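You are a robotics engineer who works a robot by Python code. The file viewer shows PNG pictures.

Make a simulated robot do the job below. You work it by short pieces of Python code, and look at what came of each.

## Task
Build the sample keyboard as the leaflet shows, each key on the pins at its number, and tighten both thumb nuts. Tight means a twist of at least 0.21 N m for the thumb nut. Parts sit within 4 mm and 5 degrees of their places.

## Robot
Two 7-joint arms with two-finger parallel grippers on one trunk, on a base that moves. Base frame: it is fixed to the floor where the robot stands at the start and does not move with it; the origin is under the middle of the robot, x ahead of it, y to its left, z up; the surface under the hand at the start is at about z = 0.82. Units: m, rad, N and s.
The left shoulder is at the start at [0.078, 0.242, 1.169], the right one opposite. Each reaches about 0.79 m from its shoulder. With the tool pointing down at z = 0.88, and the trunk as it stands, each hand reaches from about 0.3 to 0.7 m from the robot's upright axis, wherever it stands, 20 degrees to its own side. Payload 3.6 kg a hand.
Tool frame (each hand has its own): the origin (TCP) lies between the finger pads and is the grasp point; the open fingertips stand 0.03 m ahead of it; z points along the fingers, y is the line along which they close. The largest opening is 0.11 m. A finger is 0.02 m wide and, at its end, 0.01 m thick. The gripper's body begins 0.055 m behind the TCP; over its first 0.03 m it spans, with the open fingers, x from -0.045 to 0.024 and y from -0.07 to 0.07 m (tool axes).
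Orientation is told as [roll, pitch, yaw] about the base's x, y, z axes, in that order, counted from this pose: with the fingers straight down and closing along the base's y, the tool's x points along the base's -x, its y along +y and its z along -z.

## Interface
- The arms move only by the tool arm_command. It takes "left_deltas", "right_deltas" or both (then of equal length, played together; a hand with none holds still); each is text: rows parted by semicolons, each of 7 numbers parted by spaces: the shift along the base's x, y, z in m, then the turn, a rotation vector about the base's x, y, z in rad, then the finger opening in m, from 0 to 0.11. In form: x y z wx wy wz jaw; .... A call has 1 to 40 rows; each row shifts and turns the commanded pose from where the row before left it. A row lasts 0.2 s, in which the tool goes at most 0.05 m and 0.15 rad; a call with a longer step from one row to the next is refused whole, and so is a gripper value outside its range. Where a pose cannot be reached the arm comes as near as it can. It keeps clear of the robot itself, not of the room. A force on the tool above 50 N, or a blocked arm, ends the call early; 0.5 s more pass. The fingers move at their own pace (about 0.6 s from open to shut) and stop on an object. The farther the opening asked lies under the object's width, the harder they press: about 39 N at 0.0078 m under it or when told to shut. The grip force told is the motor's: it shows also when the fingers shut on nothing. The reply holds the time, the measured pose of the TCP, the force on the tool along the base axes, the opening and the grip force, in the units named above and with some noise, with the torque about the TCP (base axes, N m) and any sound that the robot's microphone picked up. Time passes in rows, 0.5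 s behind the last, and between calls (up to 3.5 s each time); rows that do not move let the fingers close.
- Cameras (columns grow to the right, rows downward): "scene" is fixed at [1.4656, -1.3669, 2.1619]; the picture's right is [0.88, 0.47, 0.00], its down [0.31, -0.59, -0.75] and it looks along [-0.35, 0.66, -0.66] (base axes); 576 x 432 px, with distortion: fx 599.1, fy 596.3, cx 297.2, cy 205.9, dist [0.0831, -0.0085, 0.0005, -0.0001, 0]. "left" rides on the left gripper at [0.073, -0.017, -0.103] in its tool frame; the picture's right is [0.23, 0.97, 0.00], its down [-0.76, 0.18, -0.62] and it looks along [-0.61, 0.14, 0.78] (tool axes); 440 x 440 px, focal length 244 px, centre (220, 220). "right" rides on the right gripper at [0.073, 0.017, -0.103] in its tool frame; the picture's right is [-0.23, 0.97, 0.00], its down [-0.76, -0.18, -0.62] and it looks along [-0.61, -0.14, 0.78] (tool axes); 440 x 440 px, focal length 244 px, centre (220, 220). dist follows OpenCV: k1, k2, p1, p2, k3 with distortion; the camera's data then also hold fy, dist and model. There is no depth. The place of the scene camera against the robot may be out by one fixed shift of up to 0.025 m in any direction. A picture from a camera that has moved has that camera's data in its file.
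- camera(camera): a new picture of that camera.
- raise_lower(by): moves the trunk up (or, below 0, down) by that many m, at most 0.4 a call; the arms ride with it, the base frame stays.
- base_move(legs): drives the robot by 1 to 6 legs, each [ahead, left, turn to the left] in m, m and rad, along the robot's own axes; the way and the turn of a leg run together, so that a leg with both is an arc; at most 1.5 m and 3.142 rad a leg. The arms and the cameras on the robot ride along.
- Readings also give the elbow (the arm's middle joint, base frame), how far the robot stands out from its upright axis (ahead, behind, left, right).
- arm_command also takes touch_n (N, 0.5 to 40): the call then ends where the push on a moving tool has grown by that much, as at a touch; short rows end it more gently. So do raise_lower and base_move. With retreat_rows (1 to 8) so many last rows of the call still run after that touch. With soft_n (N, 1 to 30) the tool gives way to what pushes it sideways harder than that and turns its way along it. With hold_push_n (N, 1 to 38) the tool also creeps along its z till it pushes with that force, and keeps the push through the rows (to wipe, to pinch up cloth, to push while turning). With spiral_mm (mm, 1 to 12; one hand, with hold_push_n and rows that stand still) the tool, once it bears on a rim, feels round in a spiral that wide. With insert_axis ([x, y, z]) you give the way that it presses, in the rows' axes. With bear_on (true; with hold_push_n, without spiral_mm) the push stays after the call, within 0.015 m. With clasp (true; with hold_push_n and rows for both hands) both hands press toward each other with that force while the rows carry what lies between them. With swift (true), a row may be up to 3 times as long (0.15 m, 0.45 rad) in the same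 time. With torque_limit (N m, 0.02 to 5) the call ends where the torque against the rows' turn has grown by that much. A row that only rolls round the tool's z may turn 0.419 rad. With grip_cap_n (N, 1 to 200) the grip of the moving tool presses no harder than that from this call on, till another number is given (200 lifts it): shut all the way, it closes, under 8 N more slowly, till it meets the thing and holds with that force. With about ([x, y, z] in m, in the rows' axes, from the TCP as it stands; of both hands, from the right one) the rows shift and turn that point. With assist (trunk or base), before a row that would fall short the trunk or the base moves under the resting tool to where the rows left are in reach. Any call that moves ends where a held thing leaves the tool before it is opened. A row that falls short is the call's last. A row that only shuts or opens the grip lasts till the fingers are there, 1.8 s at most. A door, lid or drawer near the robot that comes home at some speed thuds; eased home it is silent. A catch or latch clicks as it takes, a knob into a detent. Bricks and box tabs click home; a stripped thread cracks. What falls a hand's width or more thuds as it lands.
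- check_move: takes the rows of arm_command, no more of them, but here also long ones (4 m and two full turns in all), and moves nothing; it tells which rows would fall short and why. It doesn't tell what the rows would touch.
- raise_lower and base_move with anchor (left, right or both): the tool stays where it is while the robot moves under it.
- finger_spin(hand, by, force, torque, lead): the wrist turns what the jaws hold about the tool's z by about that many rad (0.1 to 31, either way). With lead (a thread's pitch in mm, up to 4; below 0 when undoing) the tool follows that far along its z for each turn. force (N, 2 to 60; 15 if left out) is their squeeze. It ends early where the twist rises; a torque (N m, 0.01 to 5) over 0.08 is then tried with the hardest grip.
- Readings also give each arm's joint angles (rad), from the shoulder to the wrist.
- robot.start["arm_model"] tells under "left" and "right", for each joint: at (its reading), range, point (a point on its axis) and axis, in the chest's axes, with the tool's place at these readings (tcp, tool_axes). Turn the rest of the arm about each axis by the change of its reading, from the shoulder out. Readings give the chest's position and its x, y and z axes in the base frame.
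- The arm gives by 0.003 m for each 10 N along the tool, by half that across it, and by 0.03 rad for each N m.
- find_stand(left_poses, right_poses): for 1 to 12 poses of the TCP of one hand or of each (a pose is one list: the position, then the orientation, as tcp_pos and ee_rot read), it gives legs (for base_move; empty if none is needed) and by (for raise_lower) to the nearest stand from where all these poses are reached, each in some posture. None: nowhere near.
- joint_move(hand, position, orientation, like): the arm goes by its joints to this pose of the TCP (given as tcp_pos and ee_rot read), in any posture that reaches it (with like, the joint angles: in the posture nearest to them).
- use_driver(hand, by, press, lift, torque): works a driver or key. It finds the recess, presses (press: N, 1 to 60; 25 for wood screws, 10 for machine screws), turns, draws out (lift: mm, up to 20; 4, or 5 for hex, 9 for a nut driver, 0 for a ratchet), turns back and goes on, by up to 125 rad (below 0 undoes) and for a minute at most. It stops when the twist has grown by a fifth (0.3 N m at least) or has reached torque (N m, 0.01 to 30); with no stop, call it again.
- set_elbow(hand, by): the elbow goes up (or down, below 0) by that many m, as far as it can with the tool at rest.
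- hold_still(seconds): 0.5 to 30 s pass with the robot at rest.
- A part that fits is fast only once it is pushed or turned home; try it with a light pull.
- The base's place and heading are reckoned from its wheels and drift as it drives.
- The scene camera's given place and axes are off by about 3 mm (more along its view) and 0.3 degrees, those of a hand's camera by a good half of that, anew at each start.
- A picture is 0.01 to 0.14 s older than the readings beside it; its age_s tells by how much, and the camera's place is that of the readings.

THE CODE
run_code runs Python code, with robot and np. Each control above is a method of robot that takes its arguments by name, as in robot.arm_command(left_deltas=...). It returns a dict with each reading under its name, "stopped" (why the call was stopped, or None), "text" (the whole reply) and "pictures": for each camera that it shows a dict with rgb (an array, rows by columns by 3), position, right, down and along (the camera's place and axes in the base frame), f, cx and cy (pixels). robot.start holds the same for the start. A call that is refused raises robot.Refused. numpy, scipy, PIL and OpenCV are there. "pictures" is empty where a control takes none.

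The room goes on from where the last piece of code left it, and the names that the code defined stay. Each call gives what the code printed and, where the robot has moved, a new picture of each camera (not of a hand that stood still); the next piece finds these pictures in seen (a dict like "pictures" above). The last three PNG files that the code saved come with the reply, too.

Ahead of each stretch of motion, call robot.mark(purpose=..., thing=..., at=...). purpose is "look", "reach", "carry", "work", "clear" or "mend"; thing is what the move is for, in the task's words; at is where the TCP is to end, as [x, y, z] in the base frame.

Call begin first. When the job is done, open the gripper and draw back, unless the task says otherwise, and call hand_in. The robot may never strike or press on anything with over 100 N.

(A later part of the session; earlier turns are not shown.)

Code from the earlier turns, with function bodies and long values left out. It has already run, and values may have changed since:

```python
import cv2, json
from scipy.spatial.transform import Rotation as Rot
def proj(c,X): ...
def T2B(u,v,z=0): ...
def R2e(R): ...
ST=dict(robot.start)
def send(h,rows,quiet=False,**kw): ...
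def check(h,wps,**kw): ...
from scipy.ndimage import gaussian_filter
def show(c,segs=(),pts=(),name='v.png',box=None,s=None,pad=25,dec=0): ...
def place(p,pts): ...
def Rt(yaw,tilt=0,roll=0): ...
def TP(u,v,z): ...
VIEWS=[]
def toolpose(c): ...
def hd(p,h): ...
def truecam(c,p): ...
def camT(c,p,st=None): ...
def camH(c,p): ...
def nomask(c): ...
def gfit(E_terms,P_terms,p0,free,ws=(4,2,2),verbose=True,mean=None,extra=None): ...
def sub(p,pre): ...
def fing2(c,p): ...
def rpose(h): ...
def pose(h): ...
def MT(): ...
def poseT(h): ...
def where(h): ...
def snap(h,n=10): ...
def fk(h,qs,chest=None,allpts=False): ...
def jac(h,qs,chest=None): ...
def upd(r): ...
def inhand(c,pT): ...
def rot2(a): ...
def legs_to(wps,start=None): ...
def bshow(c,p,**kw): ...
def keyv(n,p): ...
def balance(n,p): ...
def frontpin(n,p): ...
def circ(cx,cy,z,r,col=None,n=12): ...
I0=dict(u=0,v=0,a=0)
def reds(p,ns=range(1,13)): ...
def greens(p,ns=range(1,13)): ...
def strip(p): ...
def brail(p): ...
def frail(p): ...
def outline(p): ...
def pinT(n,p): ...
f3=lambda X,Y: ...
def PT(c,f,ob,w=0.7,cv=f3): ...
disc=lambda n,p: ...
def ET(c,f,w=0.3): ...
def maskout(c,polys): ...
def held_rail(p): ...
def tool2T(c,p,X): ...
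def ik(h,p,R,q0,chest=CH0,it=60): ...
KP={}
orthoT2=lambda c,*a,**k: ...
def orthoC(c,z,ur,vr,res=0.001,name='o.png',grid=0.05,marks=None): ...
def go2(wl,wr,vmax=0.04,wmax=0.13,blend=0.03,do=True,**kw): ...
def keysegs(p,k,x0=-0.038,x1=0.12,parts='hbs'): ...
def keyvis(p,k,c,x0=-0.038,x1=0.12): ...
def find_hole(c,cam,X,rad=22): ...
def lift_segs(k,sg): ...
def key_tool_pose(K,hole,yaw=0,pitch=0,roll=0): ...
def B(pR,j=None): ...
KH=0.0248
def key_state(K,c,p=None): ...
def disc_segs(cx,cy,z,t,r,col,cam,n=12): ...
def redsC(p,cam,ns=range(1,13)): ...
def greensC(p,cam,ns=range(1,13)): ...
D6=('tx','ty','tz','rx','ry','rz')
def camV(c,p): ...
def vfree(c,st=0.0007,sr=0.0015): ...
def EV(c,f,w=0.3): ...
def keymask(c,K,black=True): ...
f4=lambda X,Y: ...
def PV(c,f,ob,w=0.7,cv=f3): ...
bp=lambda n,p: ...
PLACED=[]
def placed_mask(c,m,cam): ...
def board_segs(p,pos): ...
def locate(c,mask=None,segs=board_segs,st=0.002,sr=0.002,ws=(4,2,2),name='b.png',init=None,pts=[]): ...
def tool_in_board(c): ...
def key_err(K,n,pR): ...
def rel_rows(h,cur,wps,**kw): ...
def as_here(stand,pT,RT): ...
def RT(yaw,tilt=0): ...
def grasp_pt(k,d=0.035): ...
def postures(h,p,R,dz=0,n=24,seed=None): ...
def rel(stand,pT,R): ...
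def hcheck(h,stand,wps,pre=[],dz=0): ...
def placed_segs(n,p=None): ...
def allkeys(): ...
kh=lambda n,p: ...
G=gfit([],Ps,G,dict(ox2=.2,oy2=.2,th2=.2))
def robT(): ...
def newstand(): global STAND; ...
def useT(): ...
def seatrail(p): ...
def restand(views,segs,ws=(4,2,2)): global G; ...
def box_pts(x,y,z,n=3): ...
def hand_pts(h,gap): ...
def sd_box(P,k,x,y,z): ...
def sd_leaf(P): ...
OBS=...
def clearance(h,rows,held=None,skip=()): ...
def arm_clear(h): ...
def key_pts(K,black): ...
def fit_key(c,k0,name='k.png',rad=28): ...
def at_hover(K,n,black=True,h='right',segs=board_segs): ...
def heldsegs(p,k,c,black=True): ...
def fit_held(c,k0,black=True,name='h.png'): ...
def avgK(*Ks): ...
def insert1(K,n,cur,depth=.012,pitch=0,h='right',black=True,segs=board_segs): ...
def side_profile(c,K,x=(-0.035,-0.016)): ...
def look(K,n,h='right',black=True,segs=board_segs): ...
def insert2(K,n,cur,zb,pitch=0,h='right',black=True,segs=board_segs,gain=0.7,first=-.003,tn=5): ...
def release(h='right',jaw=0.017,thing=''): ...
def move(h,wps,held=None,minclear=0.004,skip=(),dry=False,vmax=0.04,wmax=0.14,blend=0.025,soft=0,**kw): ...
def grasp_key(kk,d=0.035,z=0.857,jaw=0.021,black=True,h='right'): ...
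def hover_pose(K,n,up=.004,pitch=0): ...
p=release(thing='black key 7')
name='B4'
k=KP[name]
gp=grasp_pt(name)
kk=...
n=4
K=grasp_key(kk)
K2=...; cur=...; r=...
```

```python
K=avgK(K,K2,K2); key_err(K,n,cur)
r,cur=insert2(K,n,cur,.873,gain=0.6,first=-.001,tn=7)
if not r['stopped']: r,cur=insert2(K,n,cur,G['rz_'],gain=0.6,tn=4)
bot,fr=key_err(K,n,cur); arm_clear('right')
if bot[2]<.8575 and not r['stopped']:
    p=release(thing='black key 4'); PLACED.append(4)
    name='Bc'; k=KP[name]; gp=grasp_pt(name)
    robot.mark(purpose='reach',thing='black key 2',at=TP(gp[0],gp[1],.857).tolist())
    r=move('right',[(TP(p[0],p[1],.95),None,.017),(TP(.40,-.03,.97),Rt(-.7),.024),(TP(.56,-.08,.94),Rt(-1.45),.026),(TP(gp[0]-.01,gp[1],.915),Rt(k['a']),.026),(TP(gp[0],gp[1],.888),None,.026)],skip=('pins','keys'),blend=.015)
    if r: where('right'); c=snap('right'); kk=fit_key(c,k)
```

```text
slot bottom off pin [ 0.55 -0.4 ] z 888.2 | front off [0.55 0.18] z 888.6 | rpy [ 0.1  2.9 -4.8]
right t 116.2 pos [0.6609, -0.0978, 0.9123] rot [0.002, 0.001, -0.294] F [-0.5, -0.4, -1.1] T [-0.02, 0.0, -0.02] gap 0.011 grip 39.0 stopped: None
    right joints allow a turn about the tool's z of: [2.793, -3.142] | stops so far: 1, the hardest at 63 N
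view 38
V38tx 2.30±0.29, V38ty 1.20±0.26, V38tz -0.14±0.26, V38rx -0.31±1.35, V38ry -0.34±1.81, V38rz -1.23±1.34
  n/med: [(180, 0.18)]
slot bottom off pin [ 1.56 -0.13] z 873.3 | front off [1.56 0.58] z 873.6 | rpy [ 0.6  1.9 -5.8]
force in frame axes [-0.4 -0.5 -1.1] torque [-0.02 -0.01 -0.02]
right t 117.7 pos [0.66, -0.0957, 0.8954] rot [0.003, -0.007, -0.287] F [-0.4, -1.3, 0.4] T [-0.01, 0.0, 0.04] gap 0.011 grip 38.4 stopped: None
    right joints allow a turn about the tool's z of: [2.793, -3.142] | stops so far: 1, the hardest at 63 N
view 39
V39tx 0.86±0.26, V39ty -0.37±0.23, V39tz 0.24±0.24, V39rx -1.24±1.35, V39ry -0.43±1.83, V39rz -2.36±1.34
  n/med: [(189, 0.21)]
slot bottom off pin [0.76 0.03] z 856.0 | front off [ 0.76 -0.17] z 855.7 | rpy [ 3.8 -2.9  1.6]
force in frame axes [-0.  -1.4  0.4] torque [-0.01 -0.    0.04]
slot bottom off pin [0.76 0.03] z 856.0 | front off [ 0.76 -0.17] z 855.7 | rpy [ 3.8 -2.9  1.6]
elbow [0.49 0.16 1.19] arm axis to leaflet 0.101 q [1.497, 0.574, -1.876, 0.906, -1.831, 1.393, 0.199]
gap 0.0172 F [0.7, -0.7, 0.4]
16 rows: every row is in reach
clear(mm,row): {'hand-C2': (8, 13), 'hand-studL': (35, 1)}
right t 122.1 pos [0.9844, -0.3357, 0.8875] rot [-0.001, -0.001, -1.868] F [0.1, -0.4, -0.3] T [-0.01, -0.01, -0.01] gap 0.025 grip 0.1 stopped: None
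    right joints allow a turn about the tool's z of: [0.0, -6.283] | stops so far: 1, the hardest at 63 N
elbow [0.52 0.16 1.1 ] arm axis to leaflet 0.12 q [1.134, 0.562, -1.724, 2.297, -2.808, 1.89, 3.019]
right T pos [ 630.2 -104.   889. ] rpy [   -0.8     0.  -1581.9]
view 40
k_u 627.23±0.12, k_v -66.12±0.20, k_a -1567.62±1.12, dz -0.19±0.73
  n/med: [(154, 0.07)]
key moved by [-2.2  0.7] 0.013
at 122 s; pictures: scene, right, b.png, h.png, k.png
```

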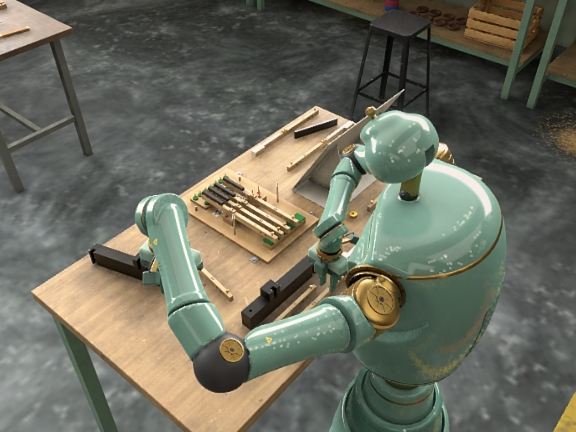

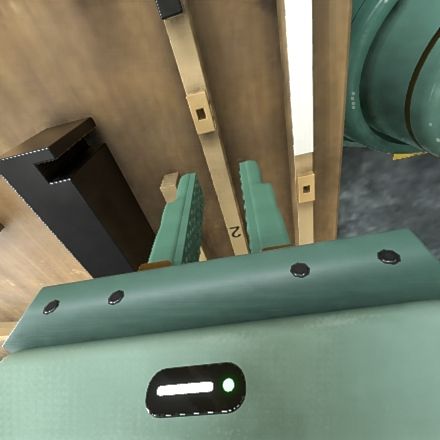

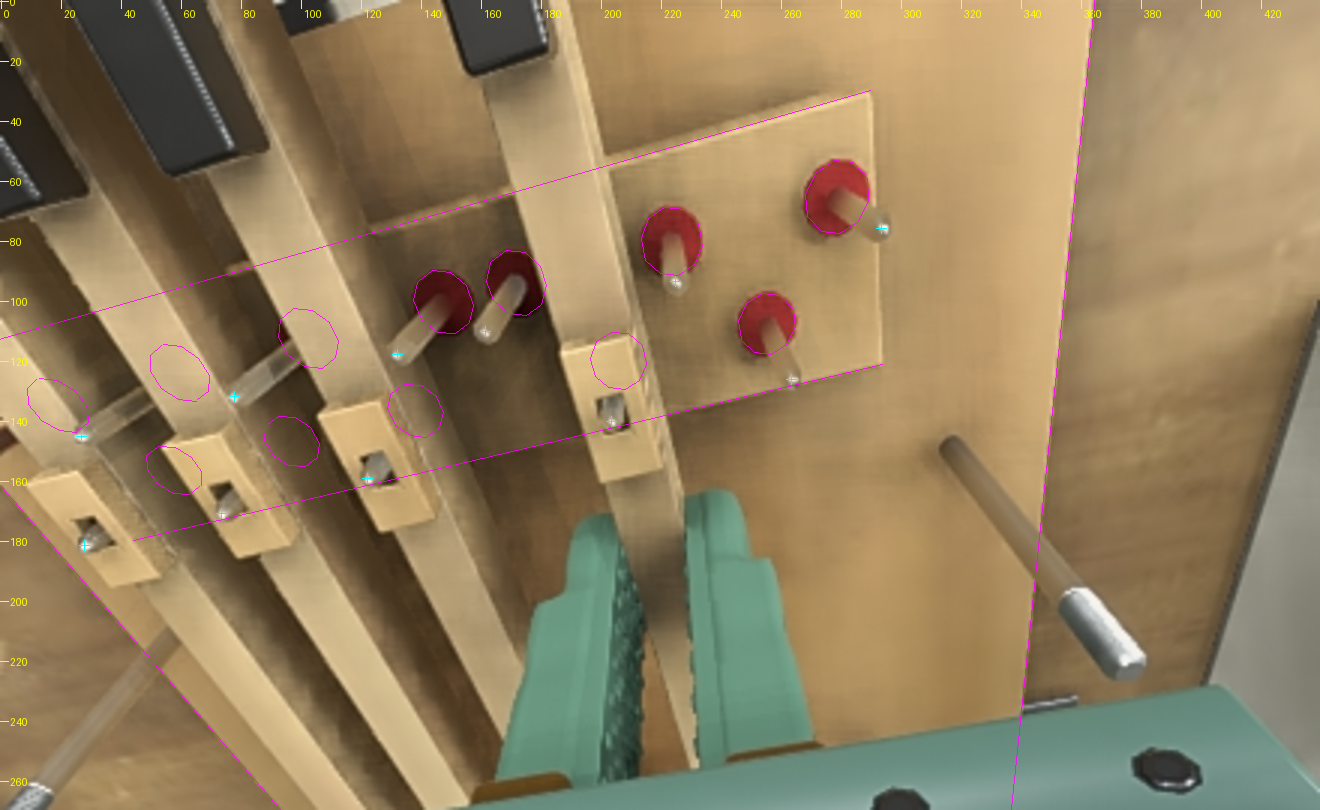

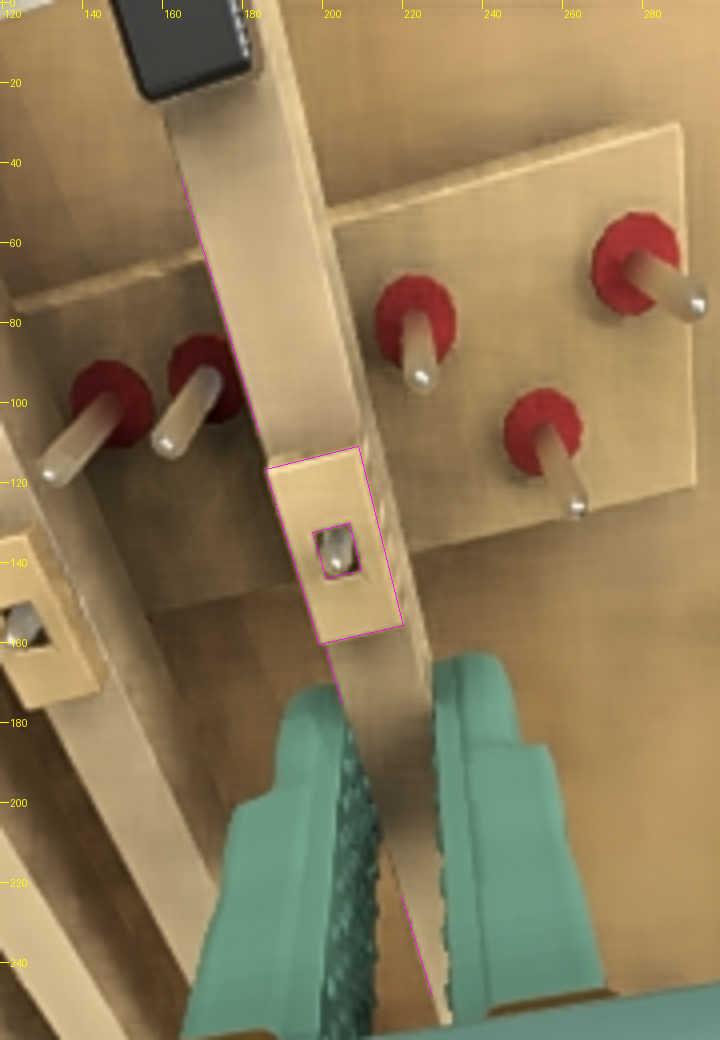

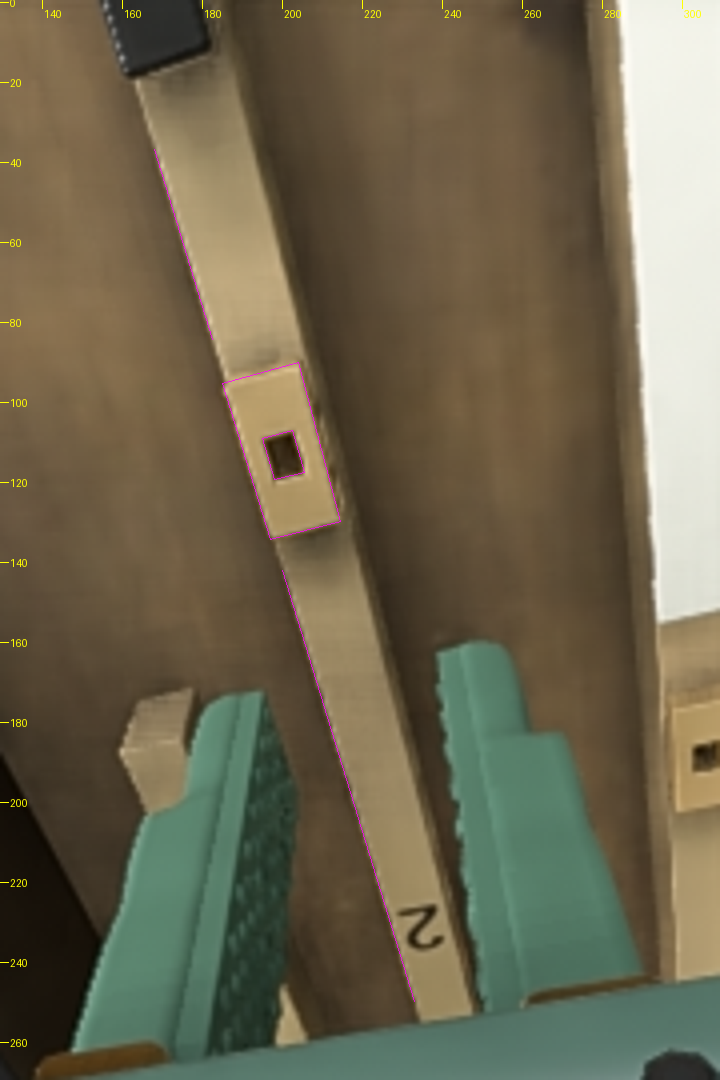

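```python
BIAS=np.array([.0008,-.0002])
n=2; gp=place(kk,[(.035,0,0)])[0]
ck=check('right',[(TP(gp[0],gp[1],.857),Rt(kk['a']),.021)],vmax=.01)
K=grasp_key(kk) if 'every row' in ck['text'] else None; arm_clear('right')
if K:
    hv=hover_pose(K,n); pg,_=poseT('right')
    robot.mark(purpose='carry',thing='black key 2',at=T2B(*(hv[0]-[0,0,.036])).tolist())
    r=move('right',[(TP(pg[0],pg[1],.905),None,0),(TP(.59,-.09,.955),Rt(-1.5),0),(TP(.47,-.05,.975),Rt(-1.2),0),(TP(.30,.03,.975),Rt(-.15),0),(TP(*hv[0][:2],.965),B(hv)[1],0),B(hv,0)],held=key_pts(K,True),skip=('pins','keys'),soft=.012,blend=.015)
    if r: cur,K2=at_hover(K,n)
```

```text
5 rows: every row is in reach
right t 124.0 pos [0.9804, -0.3297, 0.8579] rot [0.001, -0.001, -1.849] F [-0.2, 0.7, -0.7] T [-0.01, 0.0, 0.04] gap 0.0215 grip 0.1 stopped: None
    right joints allow a turn about the tool's z of: [0.0, -6.283] | stops so far: 1, the hardest at 63 N
right T pos [625.9 -99.9 857.8] rpy [    1.7     1.6 -1563.7]
right t 124.6 pos [0.9801, -0.3297, 0.8577] rot [0.001, -0.001, -1.849] F [0.4, 0.0, 0.8] T [-0.04, 0.03, -0.01] gap 0.0113 grip 38.7 stopped: None
    right joints allow a turn about the tool's z of: [0.0, -6.283] | stops so far: 1, the hardest at 63 N
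view 41
h_x 33.30±0.14, h_y -0.42±0.07, h_z 14.25±0.35, h_a -2.34±1.52, h_e -0.00±0.08
  n/med: [(136, 0.08)]
elbow [0.53 0.17 1.09] arm axis to leaflet 0.127 q [1.075, 0.578, -1.749, 2.224, -2.84, 1.812, 2.985]
20 rows: every row is in reach
clear(mm,row): {'hand-C2': (27, 3), 'hand-studL': (13, 20), 'held-C2': (20, 4), 'held-studL': (22, 10)}
right t 129.1 pos [0.6678, -0.068, 0.9282] rot [-0.004, -0.006, -0.29] F [-0.5, -0.1, -0.8] T [0.0, -0.02, 0.0] gap 0.0113 grip 38.8 stopped: None
    right joints allow a turn about the tool's z of: [2.967, -3.142] | stops so far: 1, the hardest at 63 N
elbow [0.49 0.19 1.2 ] arm axis to leaflet 0.092 q [1.497, 0.696, -1.709, 1.016, -1.998, 1.538, 0.143]
right T pos [250.3  63.6 926.8] rpy [-2.3 -4.2 -0.8]
view 42
h_x 33.29±0.14, h_y -0.23±0.08, h_z 14.37±0.35, h_a 0.54±1.55, h_e -0.02±0.08
  n/med: [(129, 0.13)]
V42tx 0.77±0.35, V42ty -0.58±0.35, V42tz 1.04±0.36, V42rx -1.11±1.61, V42ry -0.14±1.85, V42rz -2.72±1.40
  n/med: [(111, 0.21)]
slot bottom off pin [1.56 1.19] z 888.7 | front off [1.56 1.9 ] z 888.0 | rpy [-3.4 -5.9 -5.9]
at 129 s; pictures: scene, right, a.png, h.png, b.png
```

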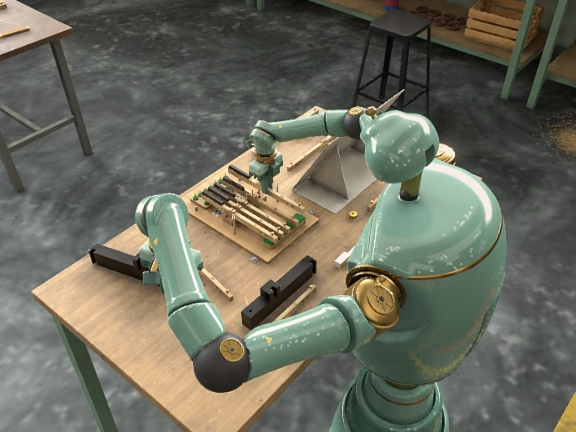

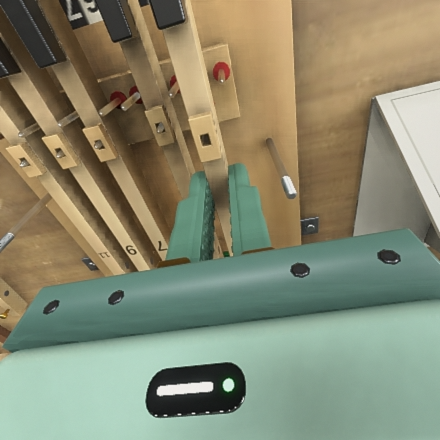

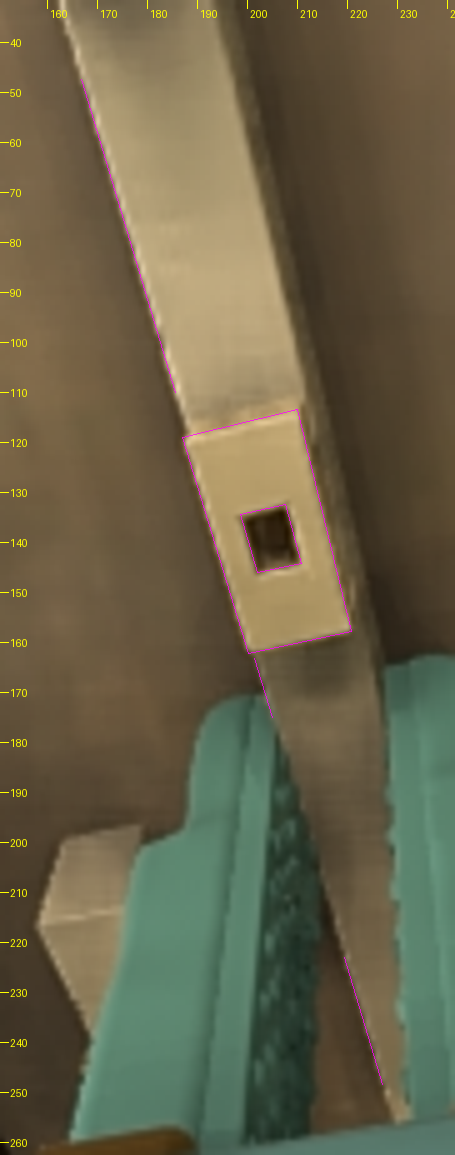

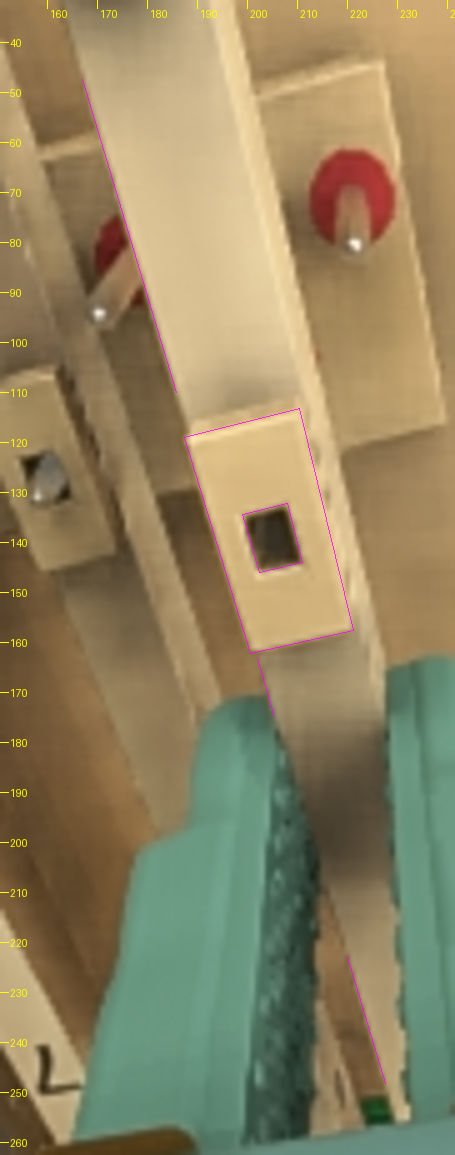

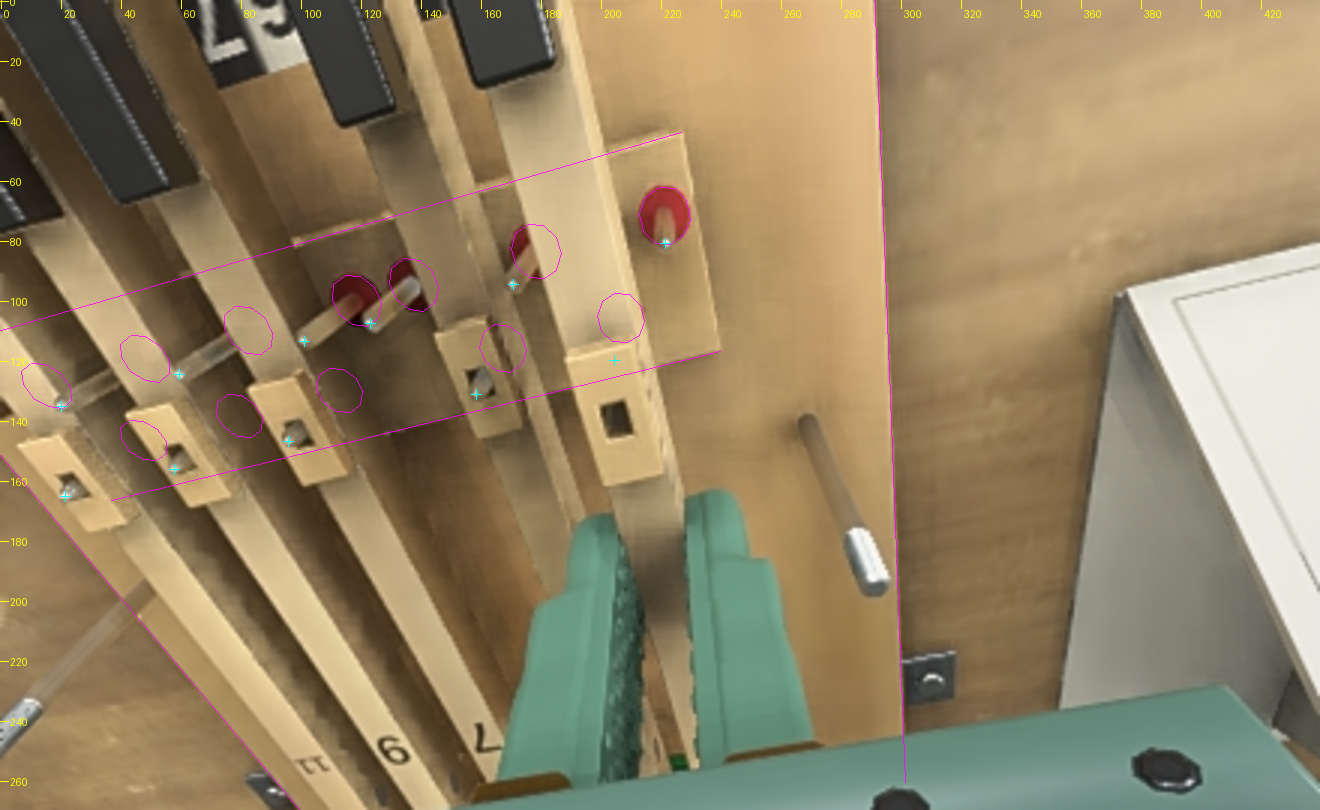

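```python
def pin_tips(c,cam,mask,rad=2.5):
    g=c['flt'].min(2); s=gaussian_filter(g,0.7)-gaussian_filter(g,2.2); out={}
    for n_ in range(1,13):
        u,v=proj(cam,pinT(n_,G))[0]
        if not(5<u<434 and 5<v<434) or not mask[int(v)-1:int(v)+3,int(u)-1:int(u)+3].all(): continue
        yy,xx=np.mgrid[int(v)-4:int(v)+6,int(u)-4:int(u)+6]; w=np.where((xx-u)**2+(yy-v)**2<=rad**2,s[yy,xx],-99); i=np.unravel_index(np.argmax(w),w.shape); y,x=yy[i],xx[i]
        if s[y,x]<14 or s[y,x]<s[y-1:y+2,x-1:x+2].max(): continue
        f=lambda a,b,c_:0.5*(a-c_)/(a-2*b+c_)
        out[n_]=(x+f(*s[y,x-1:x+2]),y+f(*s[y-1:y+2,x]))
    return out
_locate=locate
def locate(c,mask=None,segs=board_segs,name='b.png',**kw):
    import io,contextlib
    with contextlib.redirect_stdout(io.StringIO()): cam=_locate(c,mask,segs,name=None,**kw)
    tips=pin_tips(c,cam,c['mask'] if mask is None else mask); i='V%s'%c['id']
    pts=[PV(c,pinT,tips,0.6,lambda a,b:(a,b))] if tips else []
    print('tips',list(tips))
    return _locate(c,mask,segs,ws=(2,2),name=name,init=[G[i+k] for k in D6],pts=pts)
K=avgK(K,K2,K2); c=VIEWS[-1]; locate(c,keymask(c,K)); cur=tool_in_board(c); key_err(K,n,cur)
r,cur=insert2(K,n,cur,.873,gain=0.7,first=-.0005,tn=7); arm_clear('right')
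if not r['stopped']: r,cur=insert2(K,n,cur,G['rz_'],gain=0.6,tn=4); arm_clear('right')
```

```text
tips [1, 3, 4, 5, 6, 7, 8, 9, 10, 11]
V42tx 0.98±0.28, V42ty -0.50±0.26, V42tz 1.01±0.22, V42rx -1.42±1.29, V42ry -0.00±1.68, V42rz -2.82±1.10
  n/med: [(109, 0.16), (20, 0.09)]
slot bottom off pin [1.76 1.34] z 888.6 | front off [1.76 1.84] z 887.9 | rpy [-3.7 -5.7 -4.1]
right t 130.5 pos [0.6661, -0.069, 0.9133] rot [0.0, 0.001, -0.288] F [0.1, 0.7, -1.2] T [-0.04, 0.03, 0.05] gap 0.0113 grip 39.1 stopped: None
    right joints allow a turn about the tool's z of: [2.967, -3.142] | stops so far: 1, the hardest at 63 N
view 43
tips [1, 3, 4, 5, 6, 7, 8, 9, 10, 11]
V43tx 1.15±0.26, V43ty 1.36±0.23, V43tz -0.26±0.20, V43rx -0.83±1.24, V43ry 0.03±1.68, V43rz -3.75±1.10
  n/med: [(102, 0.15), (20, 0.15)]
slot bottom off pin [ 0.59 -0.67] z 874.0 | front off [ 0.59 -0.04] z 874.4 | rpy [-1.1  2.8 -5.2]
force in frame axes [-0.1  0.7 -1.2] torque [-0.05  0.02  0.05]
elbow [0.49 0.19 1.19] arm axis to leaflet 0.084 q [1.466, 0.679, -1.703, 0.986, -1.998, 1.503, 0.152]
right t 132.0 pos [0.6657, -0.0691, 0.8952] rot [0.0, -0.001, -0.282] F [0.0, 0.8, -0.7] T [0.01, 0.05, -0.01] gap 0.0113 grip 39.7 stopped: None
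    right joints allow a turn about the tool's z of: [2.967, -3.142] | stops so far: 1, the hardest at 63 N
view 44
tips [1, 3, 4, 5, 6, 7, 8, 9]
V44tx 1.98±0.24, V44ty 1.66±0.22, V44tz -1.28±0.19, V44rx -0.48±1.30, V44ry -0.18±1.73, V44rz -2.56±1.24
  n/med: [(95, 0.25), (16, 0.13)]
slot bottom off pin [ 0.94 -0.73] z 856.2 | front off [ 0.94 -0.8 ] z 856.3 | rpy [-0.3  0.2  0.5]
force in frame axes [-0.2  0.8 -0.7] torque [-0.    0.05 -0.01]
elbow [0.5  0.18 1.18] arm axis to leaflet 0.076 q [1.431, 0.66, -1.698, 0.948, -1.991, 1.468, 0.143]
at 132 s; pictures: scene, right, b.png, h.png
```

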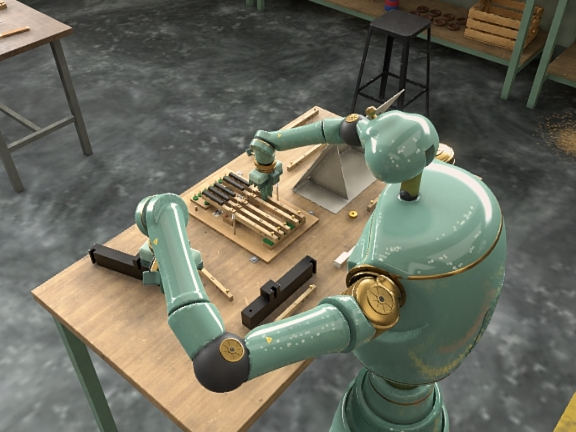

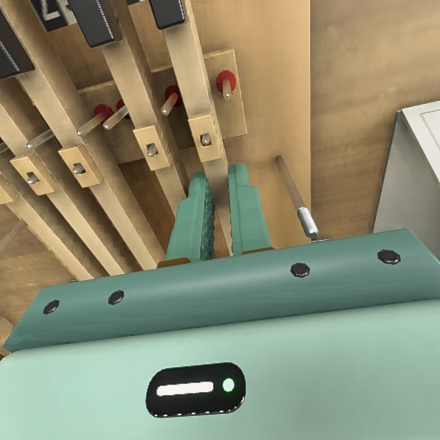

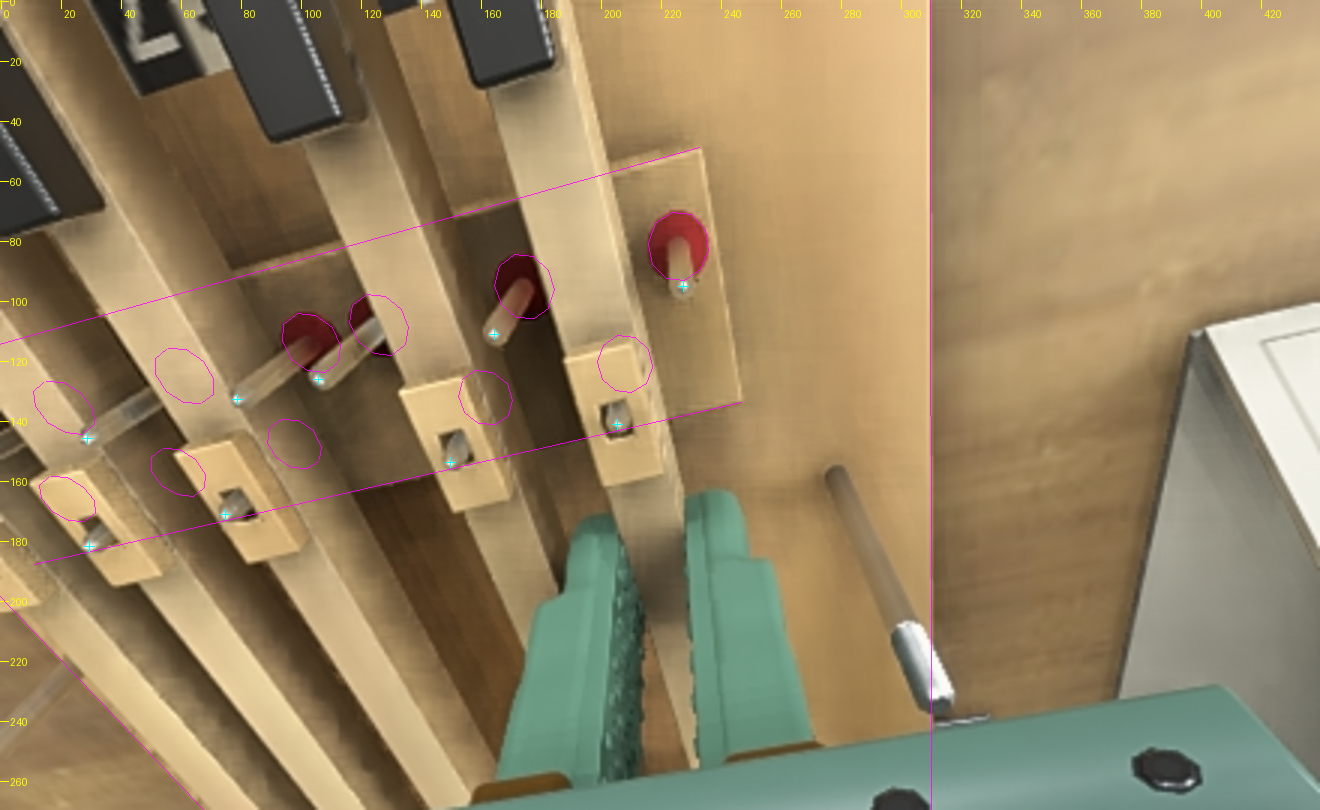

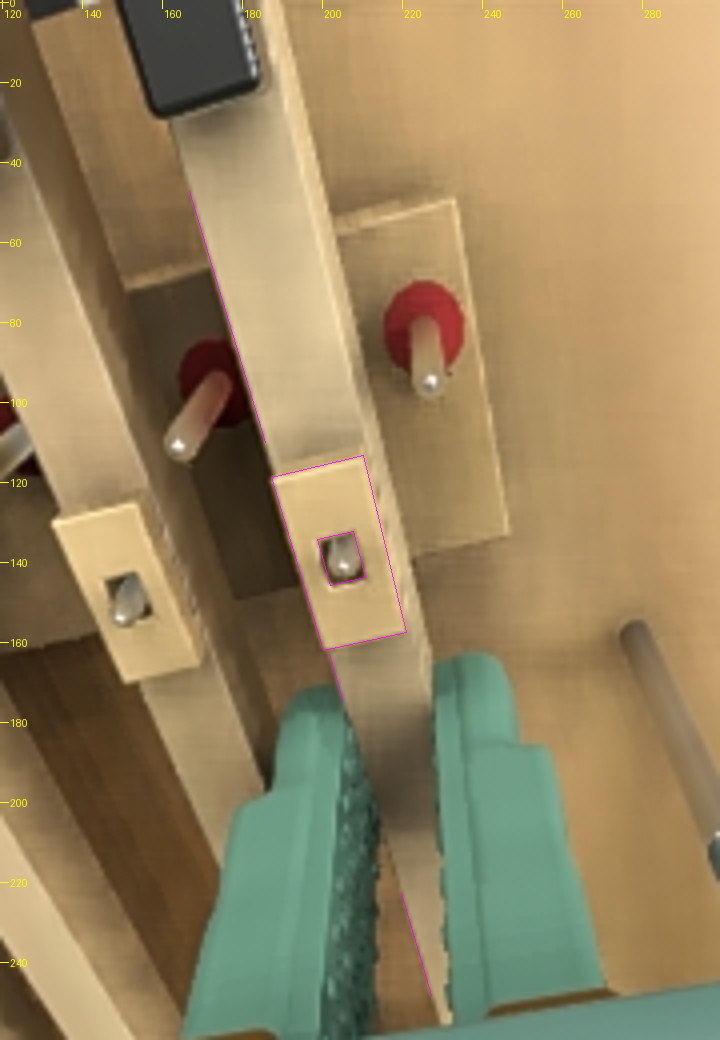

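```python
def sd_leaf(P):
    tri_=np.array([(0.245,0.818),(0.442,0.818),(0.380,1.035),(0.404,1.083),(0.398,1.087)],np.float32)*1000
    d=-np.array([cv2.pointPolygonTest(tri_,(float(p[0]*1000),float(p[2]*1000)),True) for p in P])/1000; e=np.maximum(0.185-P[:,1],P[:,1]-0.61)
    return np.where((d>0)&(e>0),np.hypot(d,e),np.maximum(d,e))
p=release(thing='black key 2'); PLACED.append(2)
DW=0.042
name='Wc'; k={**KP[name],'x0':-.021}; gp=grasp_pt(name,DW)
robot.mark(purpose='reach',thing='white key 6',at=TP(gp[0],gp[1],.862).tolist())
r=move('right',[(TP(p[0],p[1],.955),None,.017),(TP(.36,.02,.975),Rt(-.3),.024),(TP(.50,.08,.97),Rt(-1.0),.028),(TP(.535,.30,.94),Rt(k['a']),.028),(TP(gp[0],gp[1],.915),None,.028),(TP(gp[0],gp[1],.888),None,.028)],skip=('pins','keys'),blend=.015)
if r: where('right'); c=snap('right'); kk=fit_key(c,k)
```

```text
gap 0.017 F [0.1, 0.1, -0.6]
21 rows: every row is in reach
clear(mm,row): {'hand-leaf': (33, 21), 'hand-studL': (9, 1)}
right t 137.9 pos [1.0223, 0.2118, 0.8858] rot [0.003, -0.004, -1.84] F [0.9, 0.7, 1.2] T [0.03, -0.02, -0.01] gap 0.0273 grip 0.1 stopped: None
    right joints allow a turn about the tool's z of: [1.745, -4.189] | stops so far: 1, the hardest at 63 N
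elbow [0.74 0.4  1.25] arm axis to leaflet 0.107 q [1.358, 1.784, -1.916, 1.545, -1.758, 1.082, 1.244]
right T pos [510.7 430.5 886.1] rpy [    0.4    -3.5 -1552.4]
view 45
k_u 505.70±0.12, k_v 472.38±0.17, k_a -1549.23±1.35, dz -0.88±0.71
  n/med: [(141, 0.11)]
key moved by [-4.3 -0.1] 0.004
at 138 s; pictures: scene, right, k.png
```

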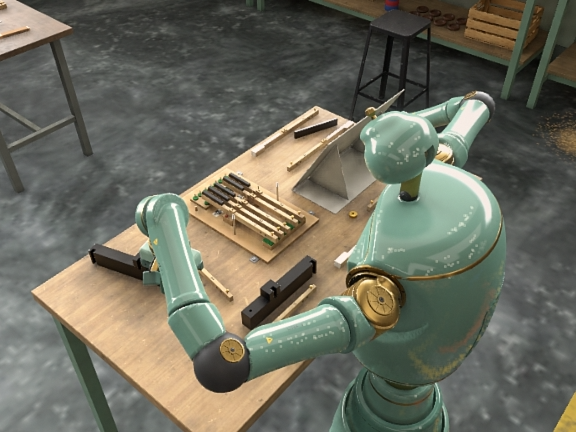

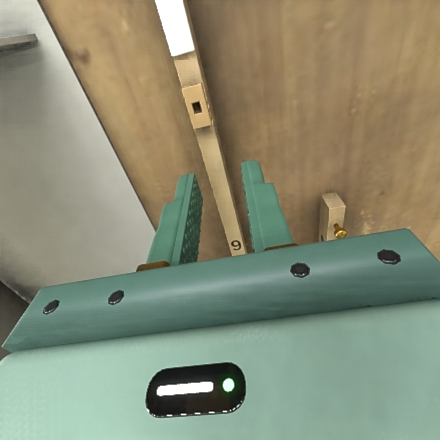

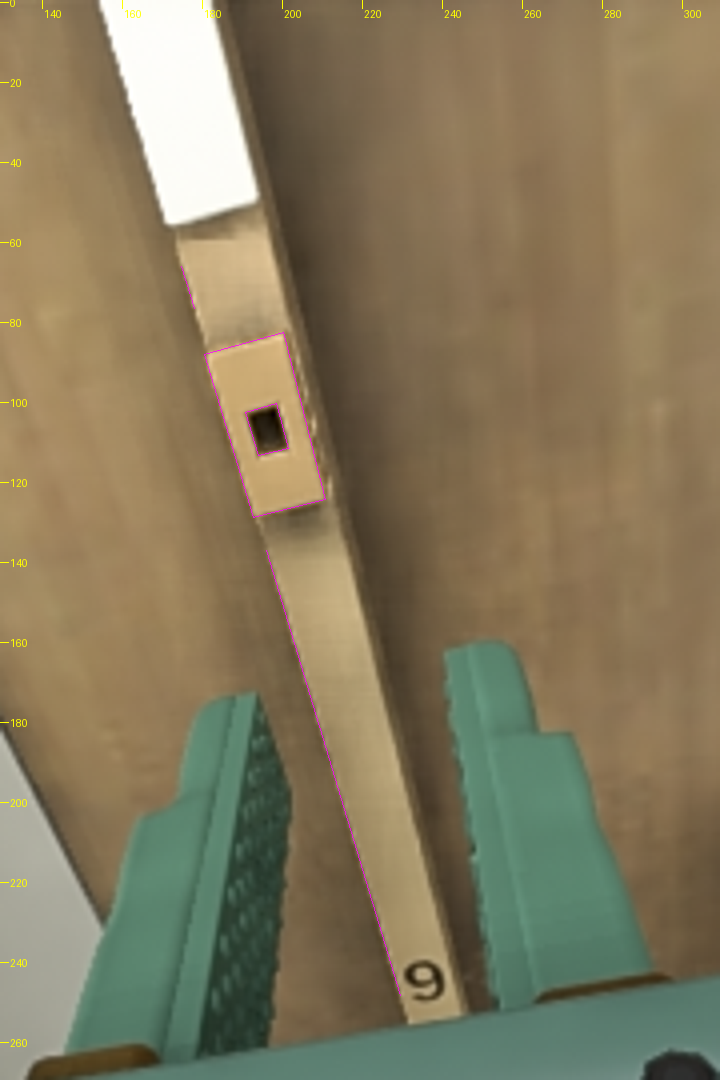

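```python
n=6; PIT=0.035
K=grasp_key(kk,d=DW,z=.8615,black=False); arm_clear('right')
if K:
    hv=hover_pose(K,n,up=.007,pitch=PIT); pg,_=poseT('right'); print(hv[0],R2e(hv[1]))
    robot.mark(purpose='carry',thing='white key 6',at=T2B(*(hv[0]-[0,0,.03])).tolist())
    r=move('right',[(TP(pg[0],pg[1],.90),None,0),(TP(.53,.25,.955),Rt(-np.pi/2),0),(TP(.52,-.05,.975),None,0),(TP(.31,-.02,.98),Rt(-.15),0),(TP(*hv[0][:2],.97),B(hv)[1],0),B(hv,0)],held=key_pts(K,False),skip=('pins','keys'),soft=.012,blend=.015)
    if r: cur,K2=at_hover(K,n,False)
```

```text
right t 139.3 pos [1.0176, 0.2113, 0.8597] rot [-0.004, 0.002, -1.839] F [0.1, 0.6, 0.6] T [0.01, -0.02, 0.02] gap 0.0212 grip 0.0 stopped: None
    right joints allow a turn about the tool's z of: [1.745, -4.189] | stops so far: 1, the hardest at 63 N
right T pos [506.7 430.8 859.5] rpy [   -0.2     1.  -1553.1]
right t 139.9 pos [1.0188, 0.2119, 0.8604] rot [-0.004, 0.002, -1.839] F [-0.4, -0.1, 0.1] T [0.02, 0.01, -0.02] gap 0.0113 grip 38.6 stopped: None
    right joints allow a turn about the tool's z of: [1.745, -4.189] | stops so far: 1, the hardest at 63 N
view 46
h_x 42.80±0.11, h_y -0.56±0.07, h_z 17.24±0.35, h_a 1.79±1.78, h_e -0.02±0.09
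  n/med: [(127, 0.13)]
elbow [0.72 0.4  1.24] arm axis to leaflet 0.108 q [1.337, 1.719, -1.979, 1.492, -1.698, 0.979, 1.274]
[0.2424465  0.00531942 0.93652308] [ 0.00005748 -0.0321709  -0.00178695]
30 rows: every row is in reach
clear(mm,row): {'hand-leaf': (26, 1), 'hand-C2': (45, 14), 'held-leaf': (21, 16), 'held-C2': (23, 10), 'held-studL': (22, 20)}
right t 146.4 pos [0.6442, -0.1212, 0.9377] rot [0.003, -0.034, -0.286] F [-0.2, -0.5, -1.3] T [0.05, 0.05, 0.0] gap 0.0113 grip 38.9 stopped: None
    right joints allow a turn about the tool's z of: [2.967, -3.142] | stops so far: 1, the hardest at 63 N
elbow [0.48 0.14 1.21] arm axis to leaflet 0.13 q [1.553, 0.52, -1.82, 0.866, -1.883, 1.55, 0.148]
right T pos [244.3   5.7 937.2] rpy [  1.3 -33.9  -0.9]
view 47
h_x 42.73±0.11, h_y -0.25±0.08, h_z 17.54±0.35, h_a -1.34±2.23, h_e -0.13±0.11
  n/med: [(123, 0.31)]
tips [1, 2, 3, 4, 5, 8, 9, 10, 11, 12]
V47tx 0.32±0.27, V47ty -0.16±0.24, V47tz -0.37±0.21, V47rx 0.21±1.11, V47ry 0.92±1.57, V47rz -1.18±1.04
  n/med: [(146, 0.17), (20, 0.17)]
slot bottom off pin [3.72 0.03] z 893.3 | front off [3.82 0.08] z 887.9 | rpy [  1.5 -35.8  -0.3]
at 146 s; pictures: scene, right, a.png, h.png, b.png
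```

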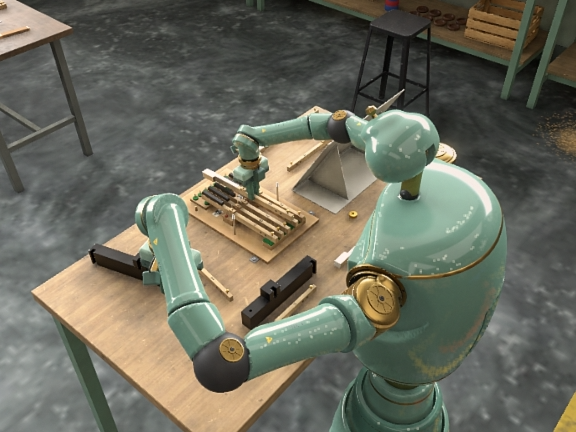

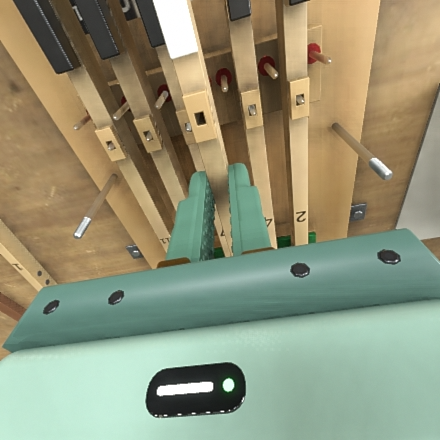

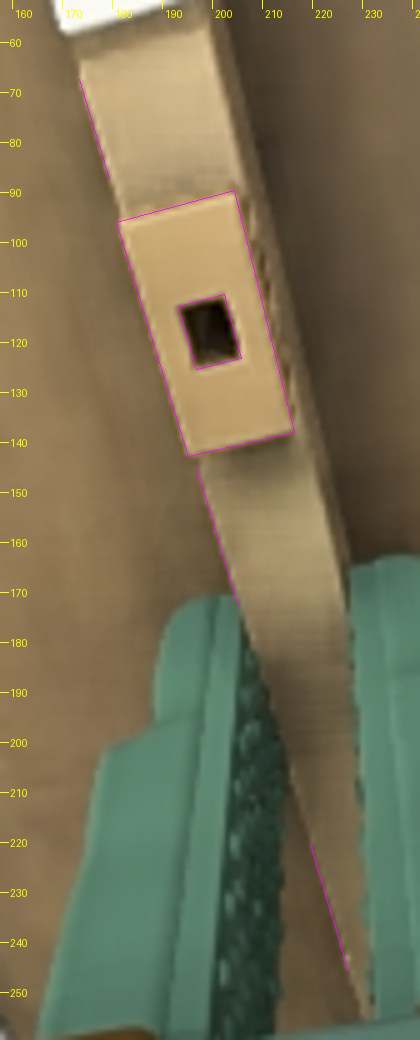

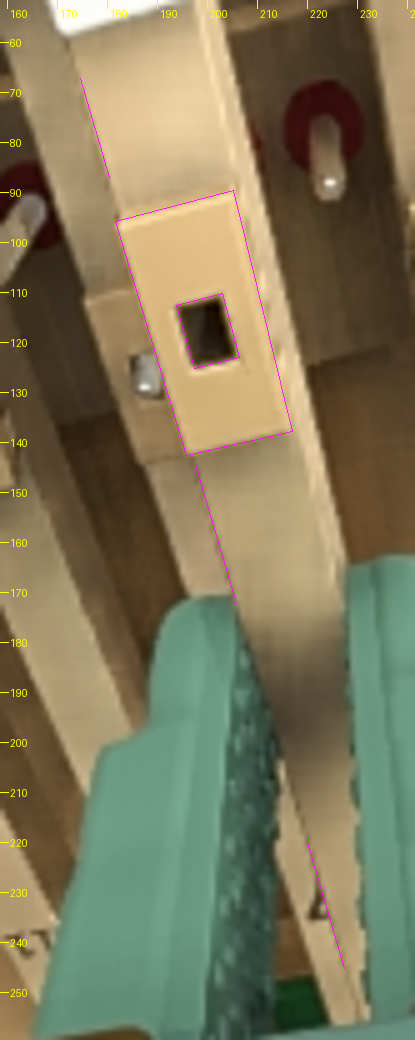

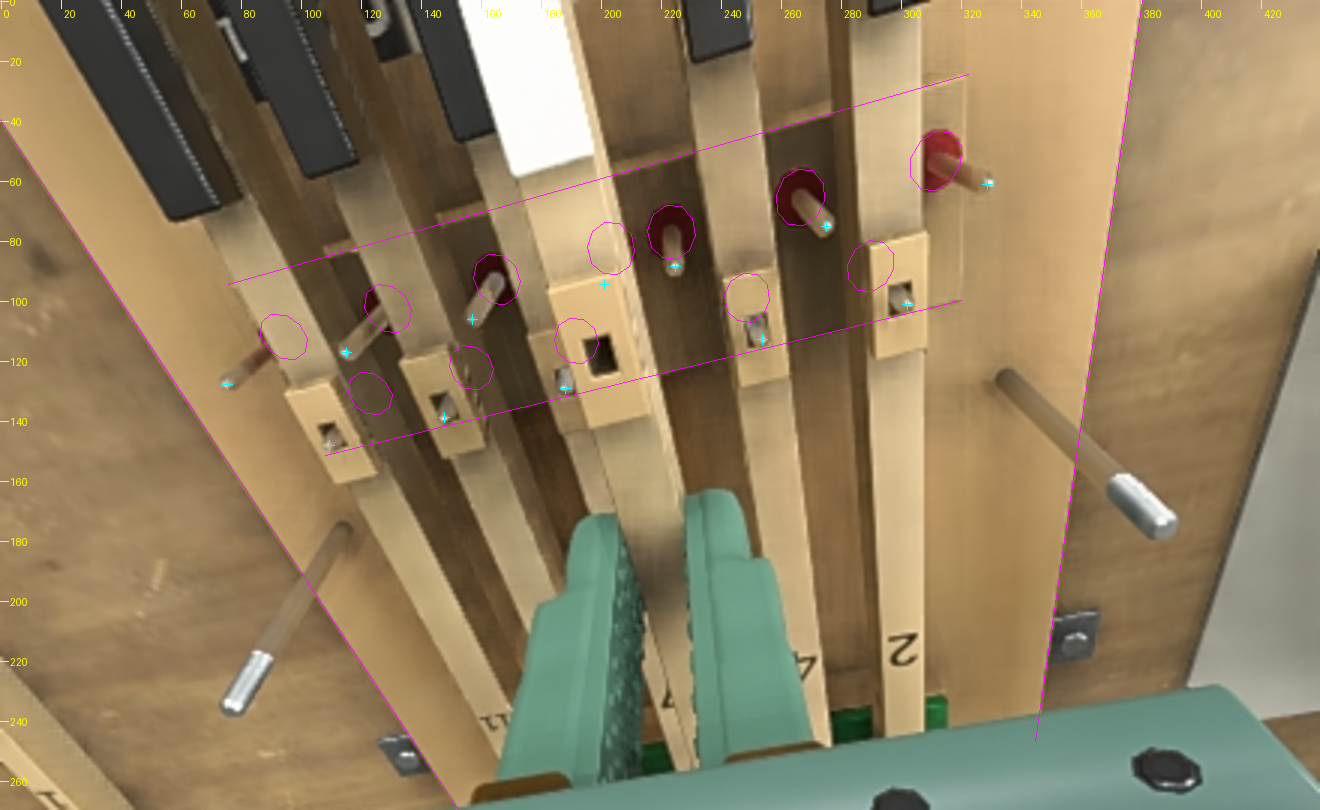

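```python
def key_pose_b(K,n,zb,pitch=0,off=(0,0),yaw=0):
    Rk=Rot.from_euler('xyz',[0,-pitch,yaw]).as_matrix()
    return key_tool_pose(K,np.array([*(balance(n,G)+BIAS+off),zb])+Rk[:,2]*KH,yaw=yaw,pitch=pitch)
def hover_pose(K,n,up=.004,pitch=0): return key_pose_b(K,n,G['pz']+up,pitch)
def insert2(K,n,cur,zb,pitch=0,h='right',black=True,segs=board_segs,gain=0.7,first=-.003,tn=5,yaw=0,gp_=None,vm=0.004):
    w=key_pose_b(K,n,zb,pitch,yaw=yaw)
    dR=Rot.from_matrix(w[1]@cur[1].T).as_rotvec()*gain; R2=Rot.from_rotvec(dR).as_matrix()@cur[1]
    kb=np.array([K['x'],K['y'],K['z']+KH]); b0=cur[0]+cur[1]@kb; b1=w[0]+w[1]@kb; g=gain if gp_ is None else gp_
    bm=b0+[(b1-b0)[0]*g,(b1-b0)[1]*g,first]; w1=(bm-R2@kb,R2); w2=(np.r_[bm[:2],b1[2]]-R2@kb,R2)
    r=send(h,rel_rows(h,cur,[(*w1,0)],n=1)+rel_rows(h,w1,[(*w2,0)],vmax=vm,ease=False),touch_n=tn)
    c=snap(h); locate(c,keymask(c,K),segs=segs); cur=tool_in_board(c); key_err(K,n,cur)
    print('force in frame axes',(MT()@np.array(ST[h+'_wrist_force'])).round(1),'torque',(MT()@np.array(ST[h+'_torque'])).round(2),'fingertip z',round((cur[0]+cur[1]@[.01,0,.03])[2]*1000,1))
    show(nomask(camH(c,G)),heldsegs(G,K,c,black),name='h.png',box=(120,0,300,260),s=4); return r,cur
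def zb_release(K,pitch,gap=.0015): return G['rz_']+.020+gap+.03+.01*pitch-K['z']-K['x']*pitch-KH
def mergeK(K,K2): return {**avgK(K,K2,K2),'a':K['a']*0.6+.0017}
PIT=.04; K=mergeK(K,K2); key_err(K,n,cur); print(zb_release(K,PIT))
r,cur=insert2(K,n,cur,.876,PIT,black=False,gain=0.7,gp_=0.8,first=-.002,tn=6)
```

```text
slot bottom off pin [3.77 0.24] z 893.1 | front off [3.88 0.14] z 887.7 | rpy [  1.5 -35.8   0.7]
0.8637634319334442
right t 148.3 pos [0.6413, -0.1202, 0.9195] rot [0.001, -0.036, -0.283] F [-0.5, -2.2, -1.0] T [-0.09, -0.05, 0.12] gap 0.0113 grip 38.5 stopped: None
    right joints allow a turn about the tool's z of: [2.967, -3.142] | stops so far: 1, the hardest at 63 N
view 48
tips [1, 2, 3, 4, 5, 7, 8, 9, 10, 11, 12]
V48tx 0.70±0.24, V48ty 0.56±0.22, V48tz -0.45±0.18, V48rx 0.32±1.06, V48ry 0.22±1.58, V48rz -2.25±1.05
  n/med: [(130, 0.2), (22, 0.2)]
slot bottom off pin [ 1.27 -0.01] z 875.6 | front off [ 1.38 -0.32] z 870.2 | rpy [  0.4 -35.6   2. ]
force in frame axes [ 0.1 -2.3 -1. ] torque [-0.07 -0.07  0.12] fingertip z 888.9
at 148 s; pictures: scene, right, b.png, h.png
```

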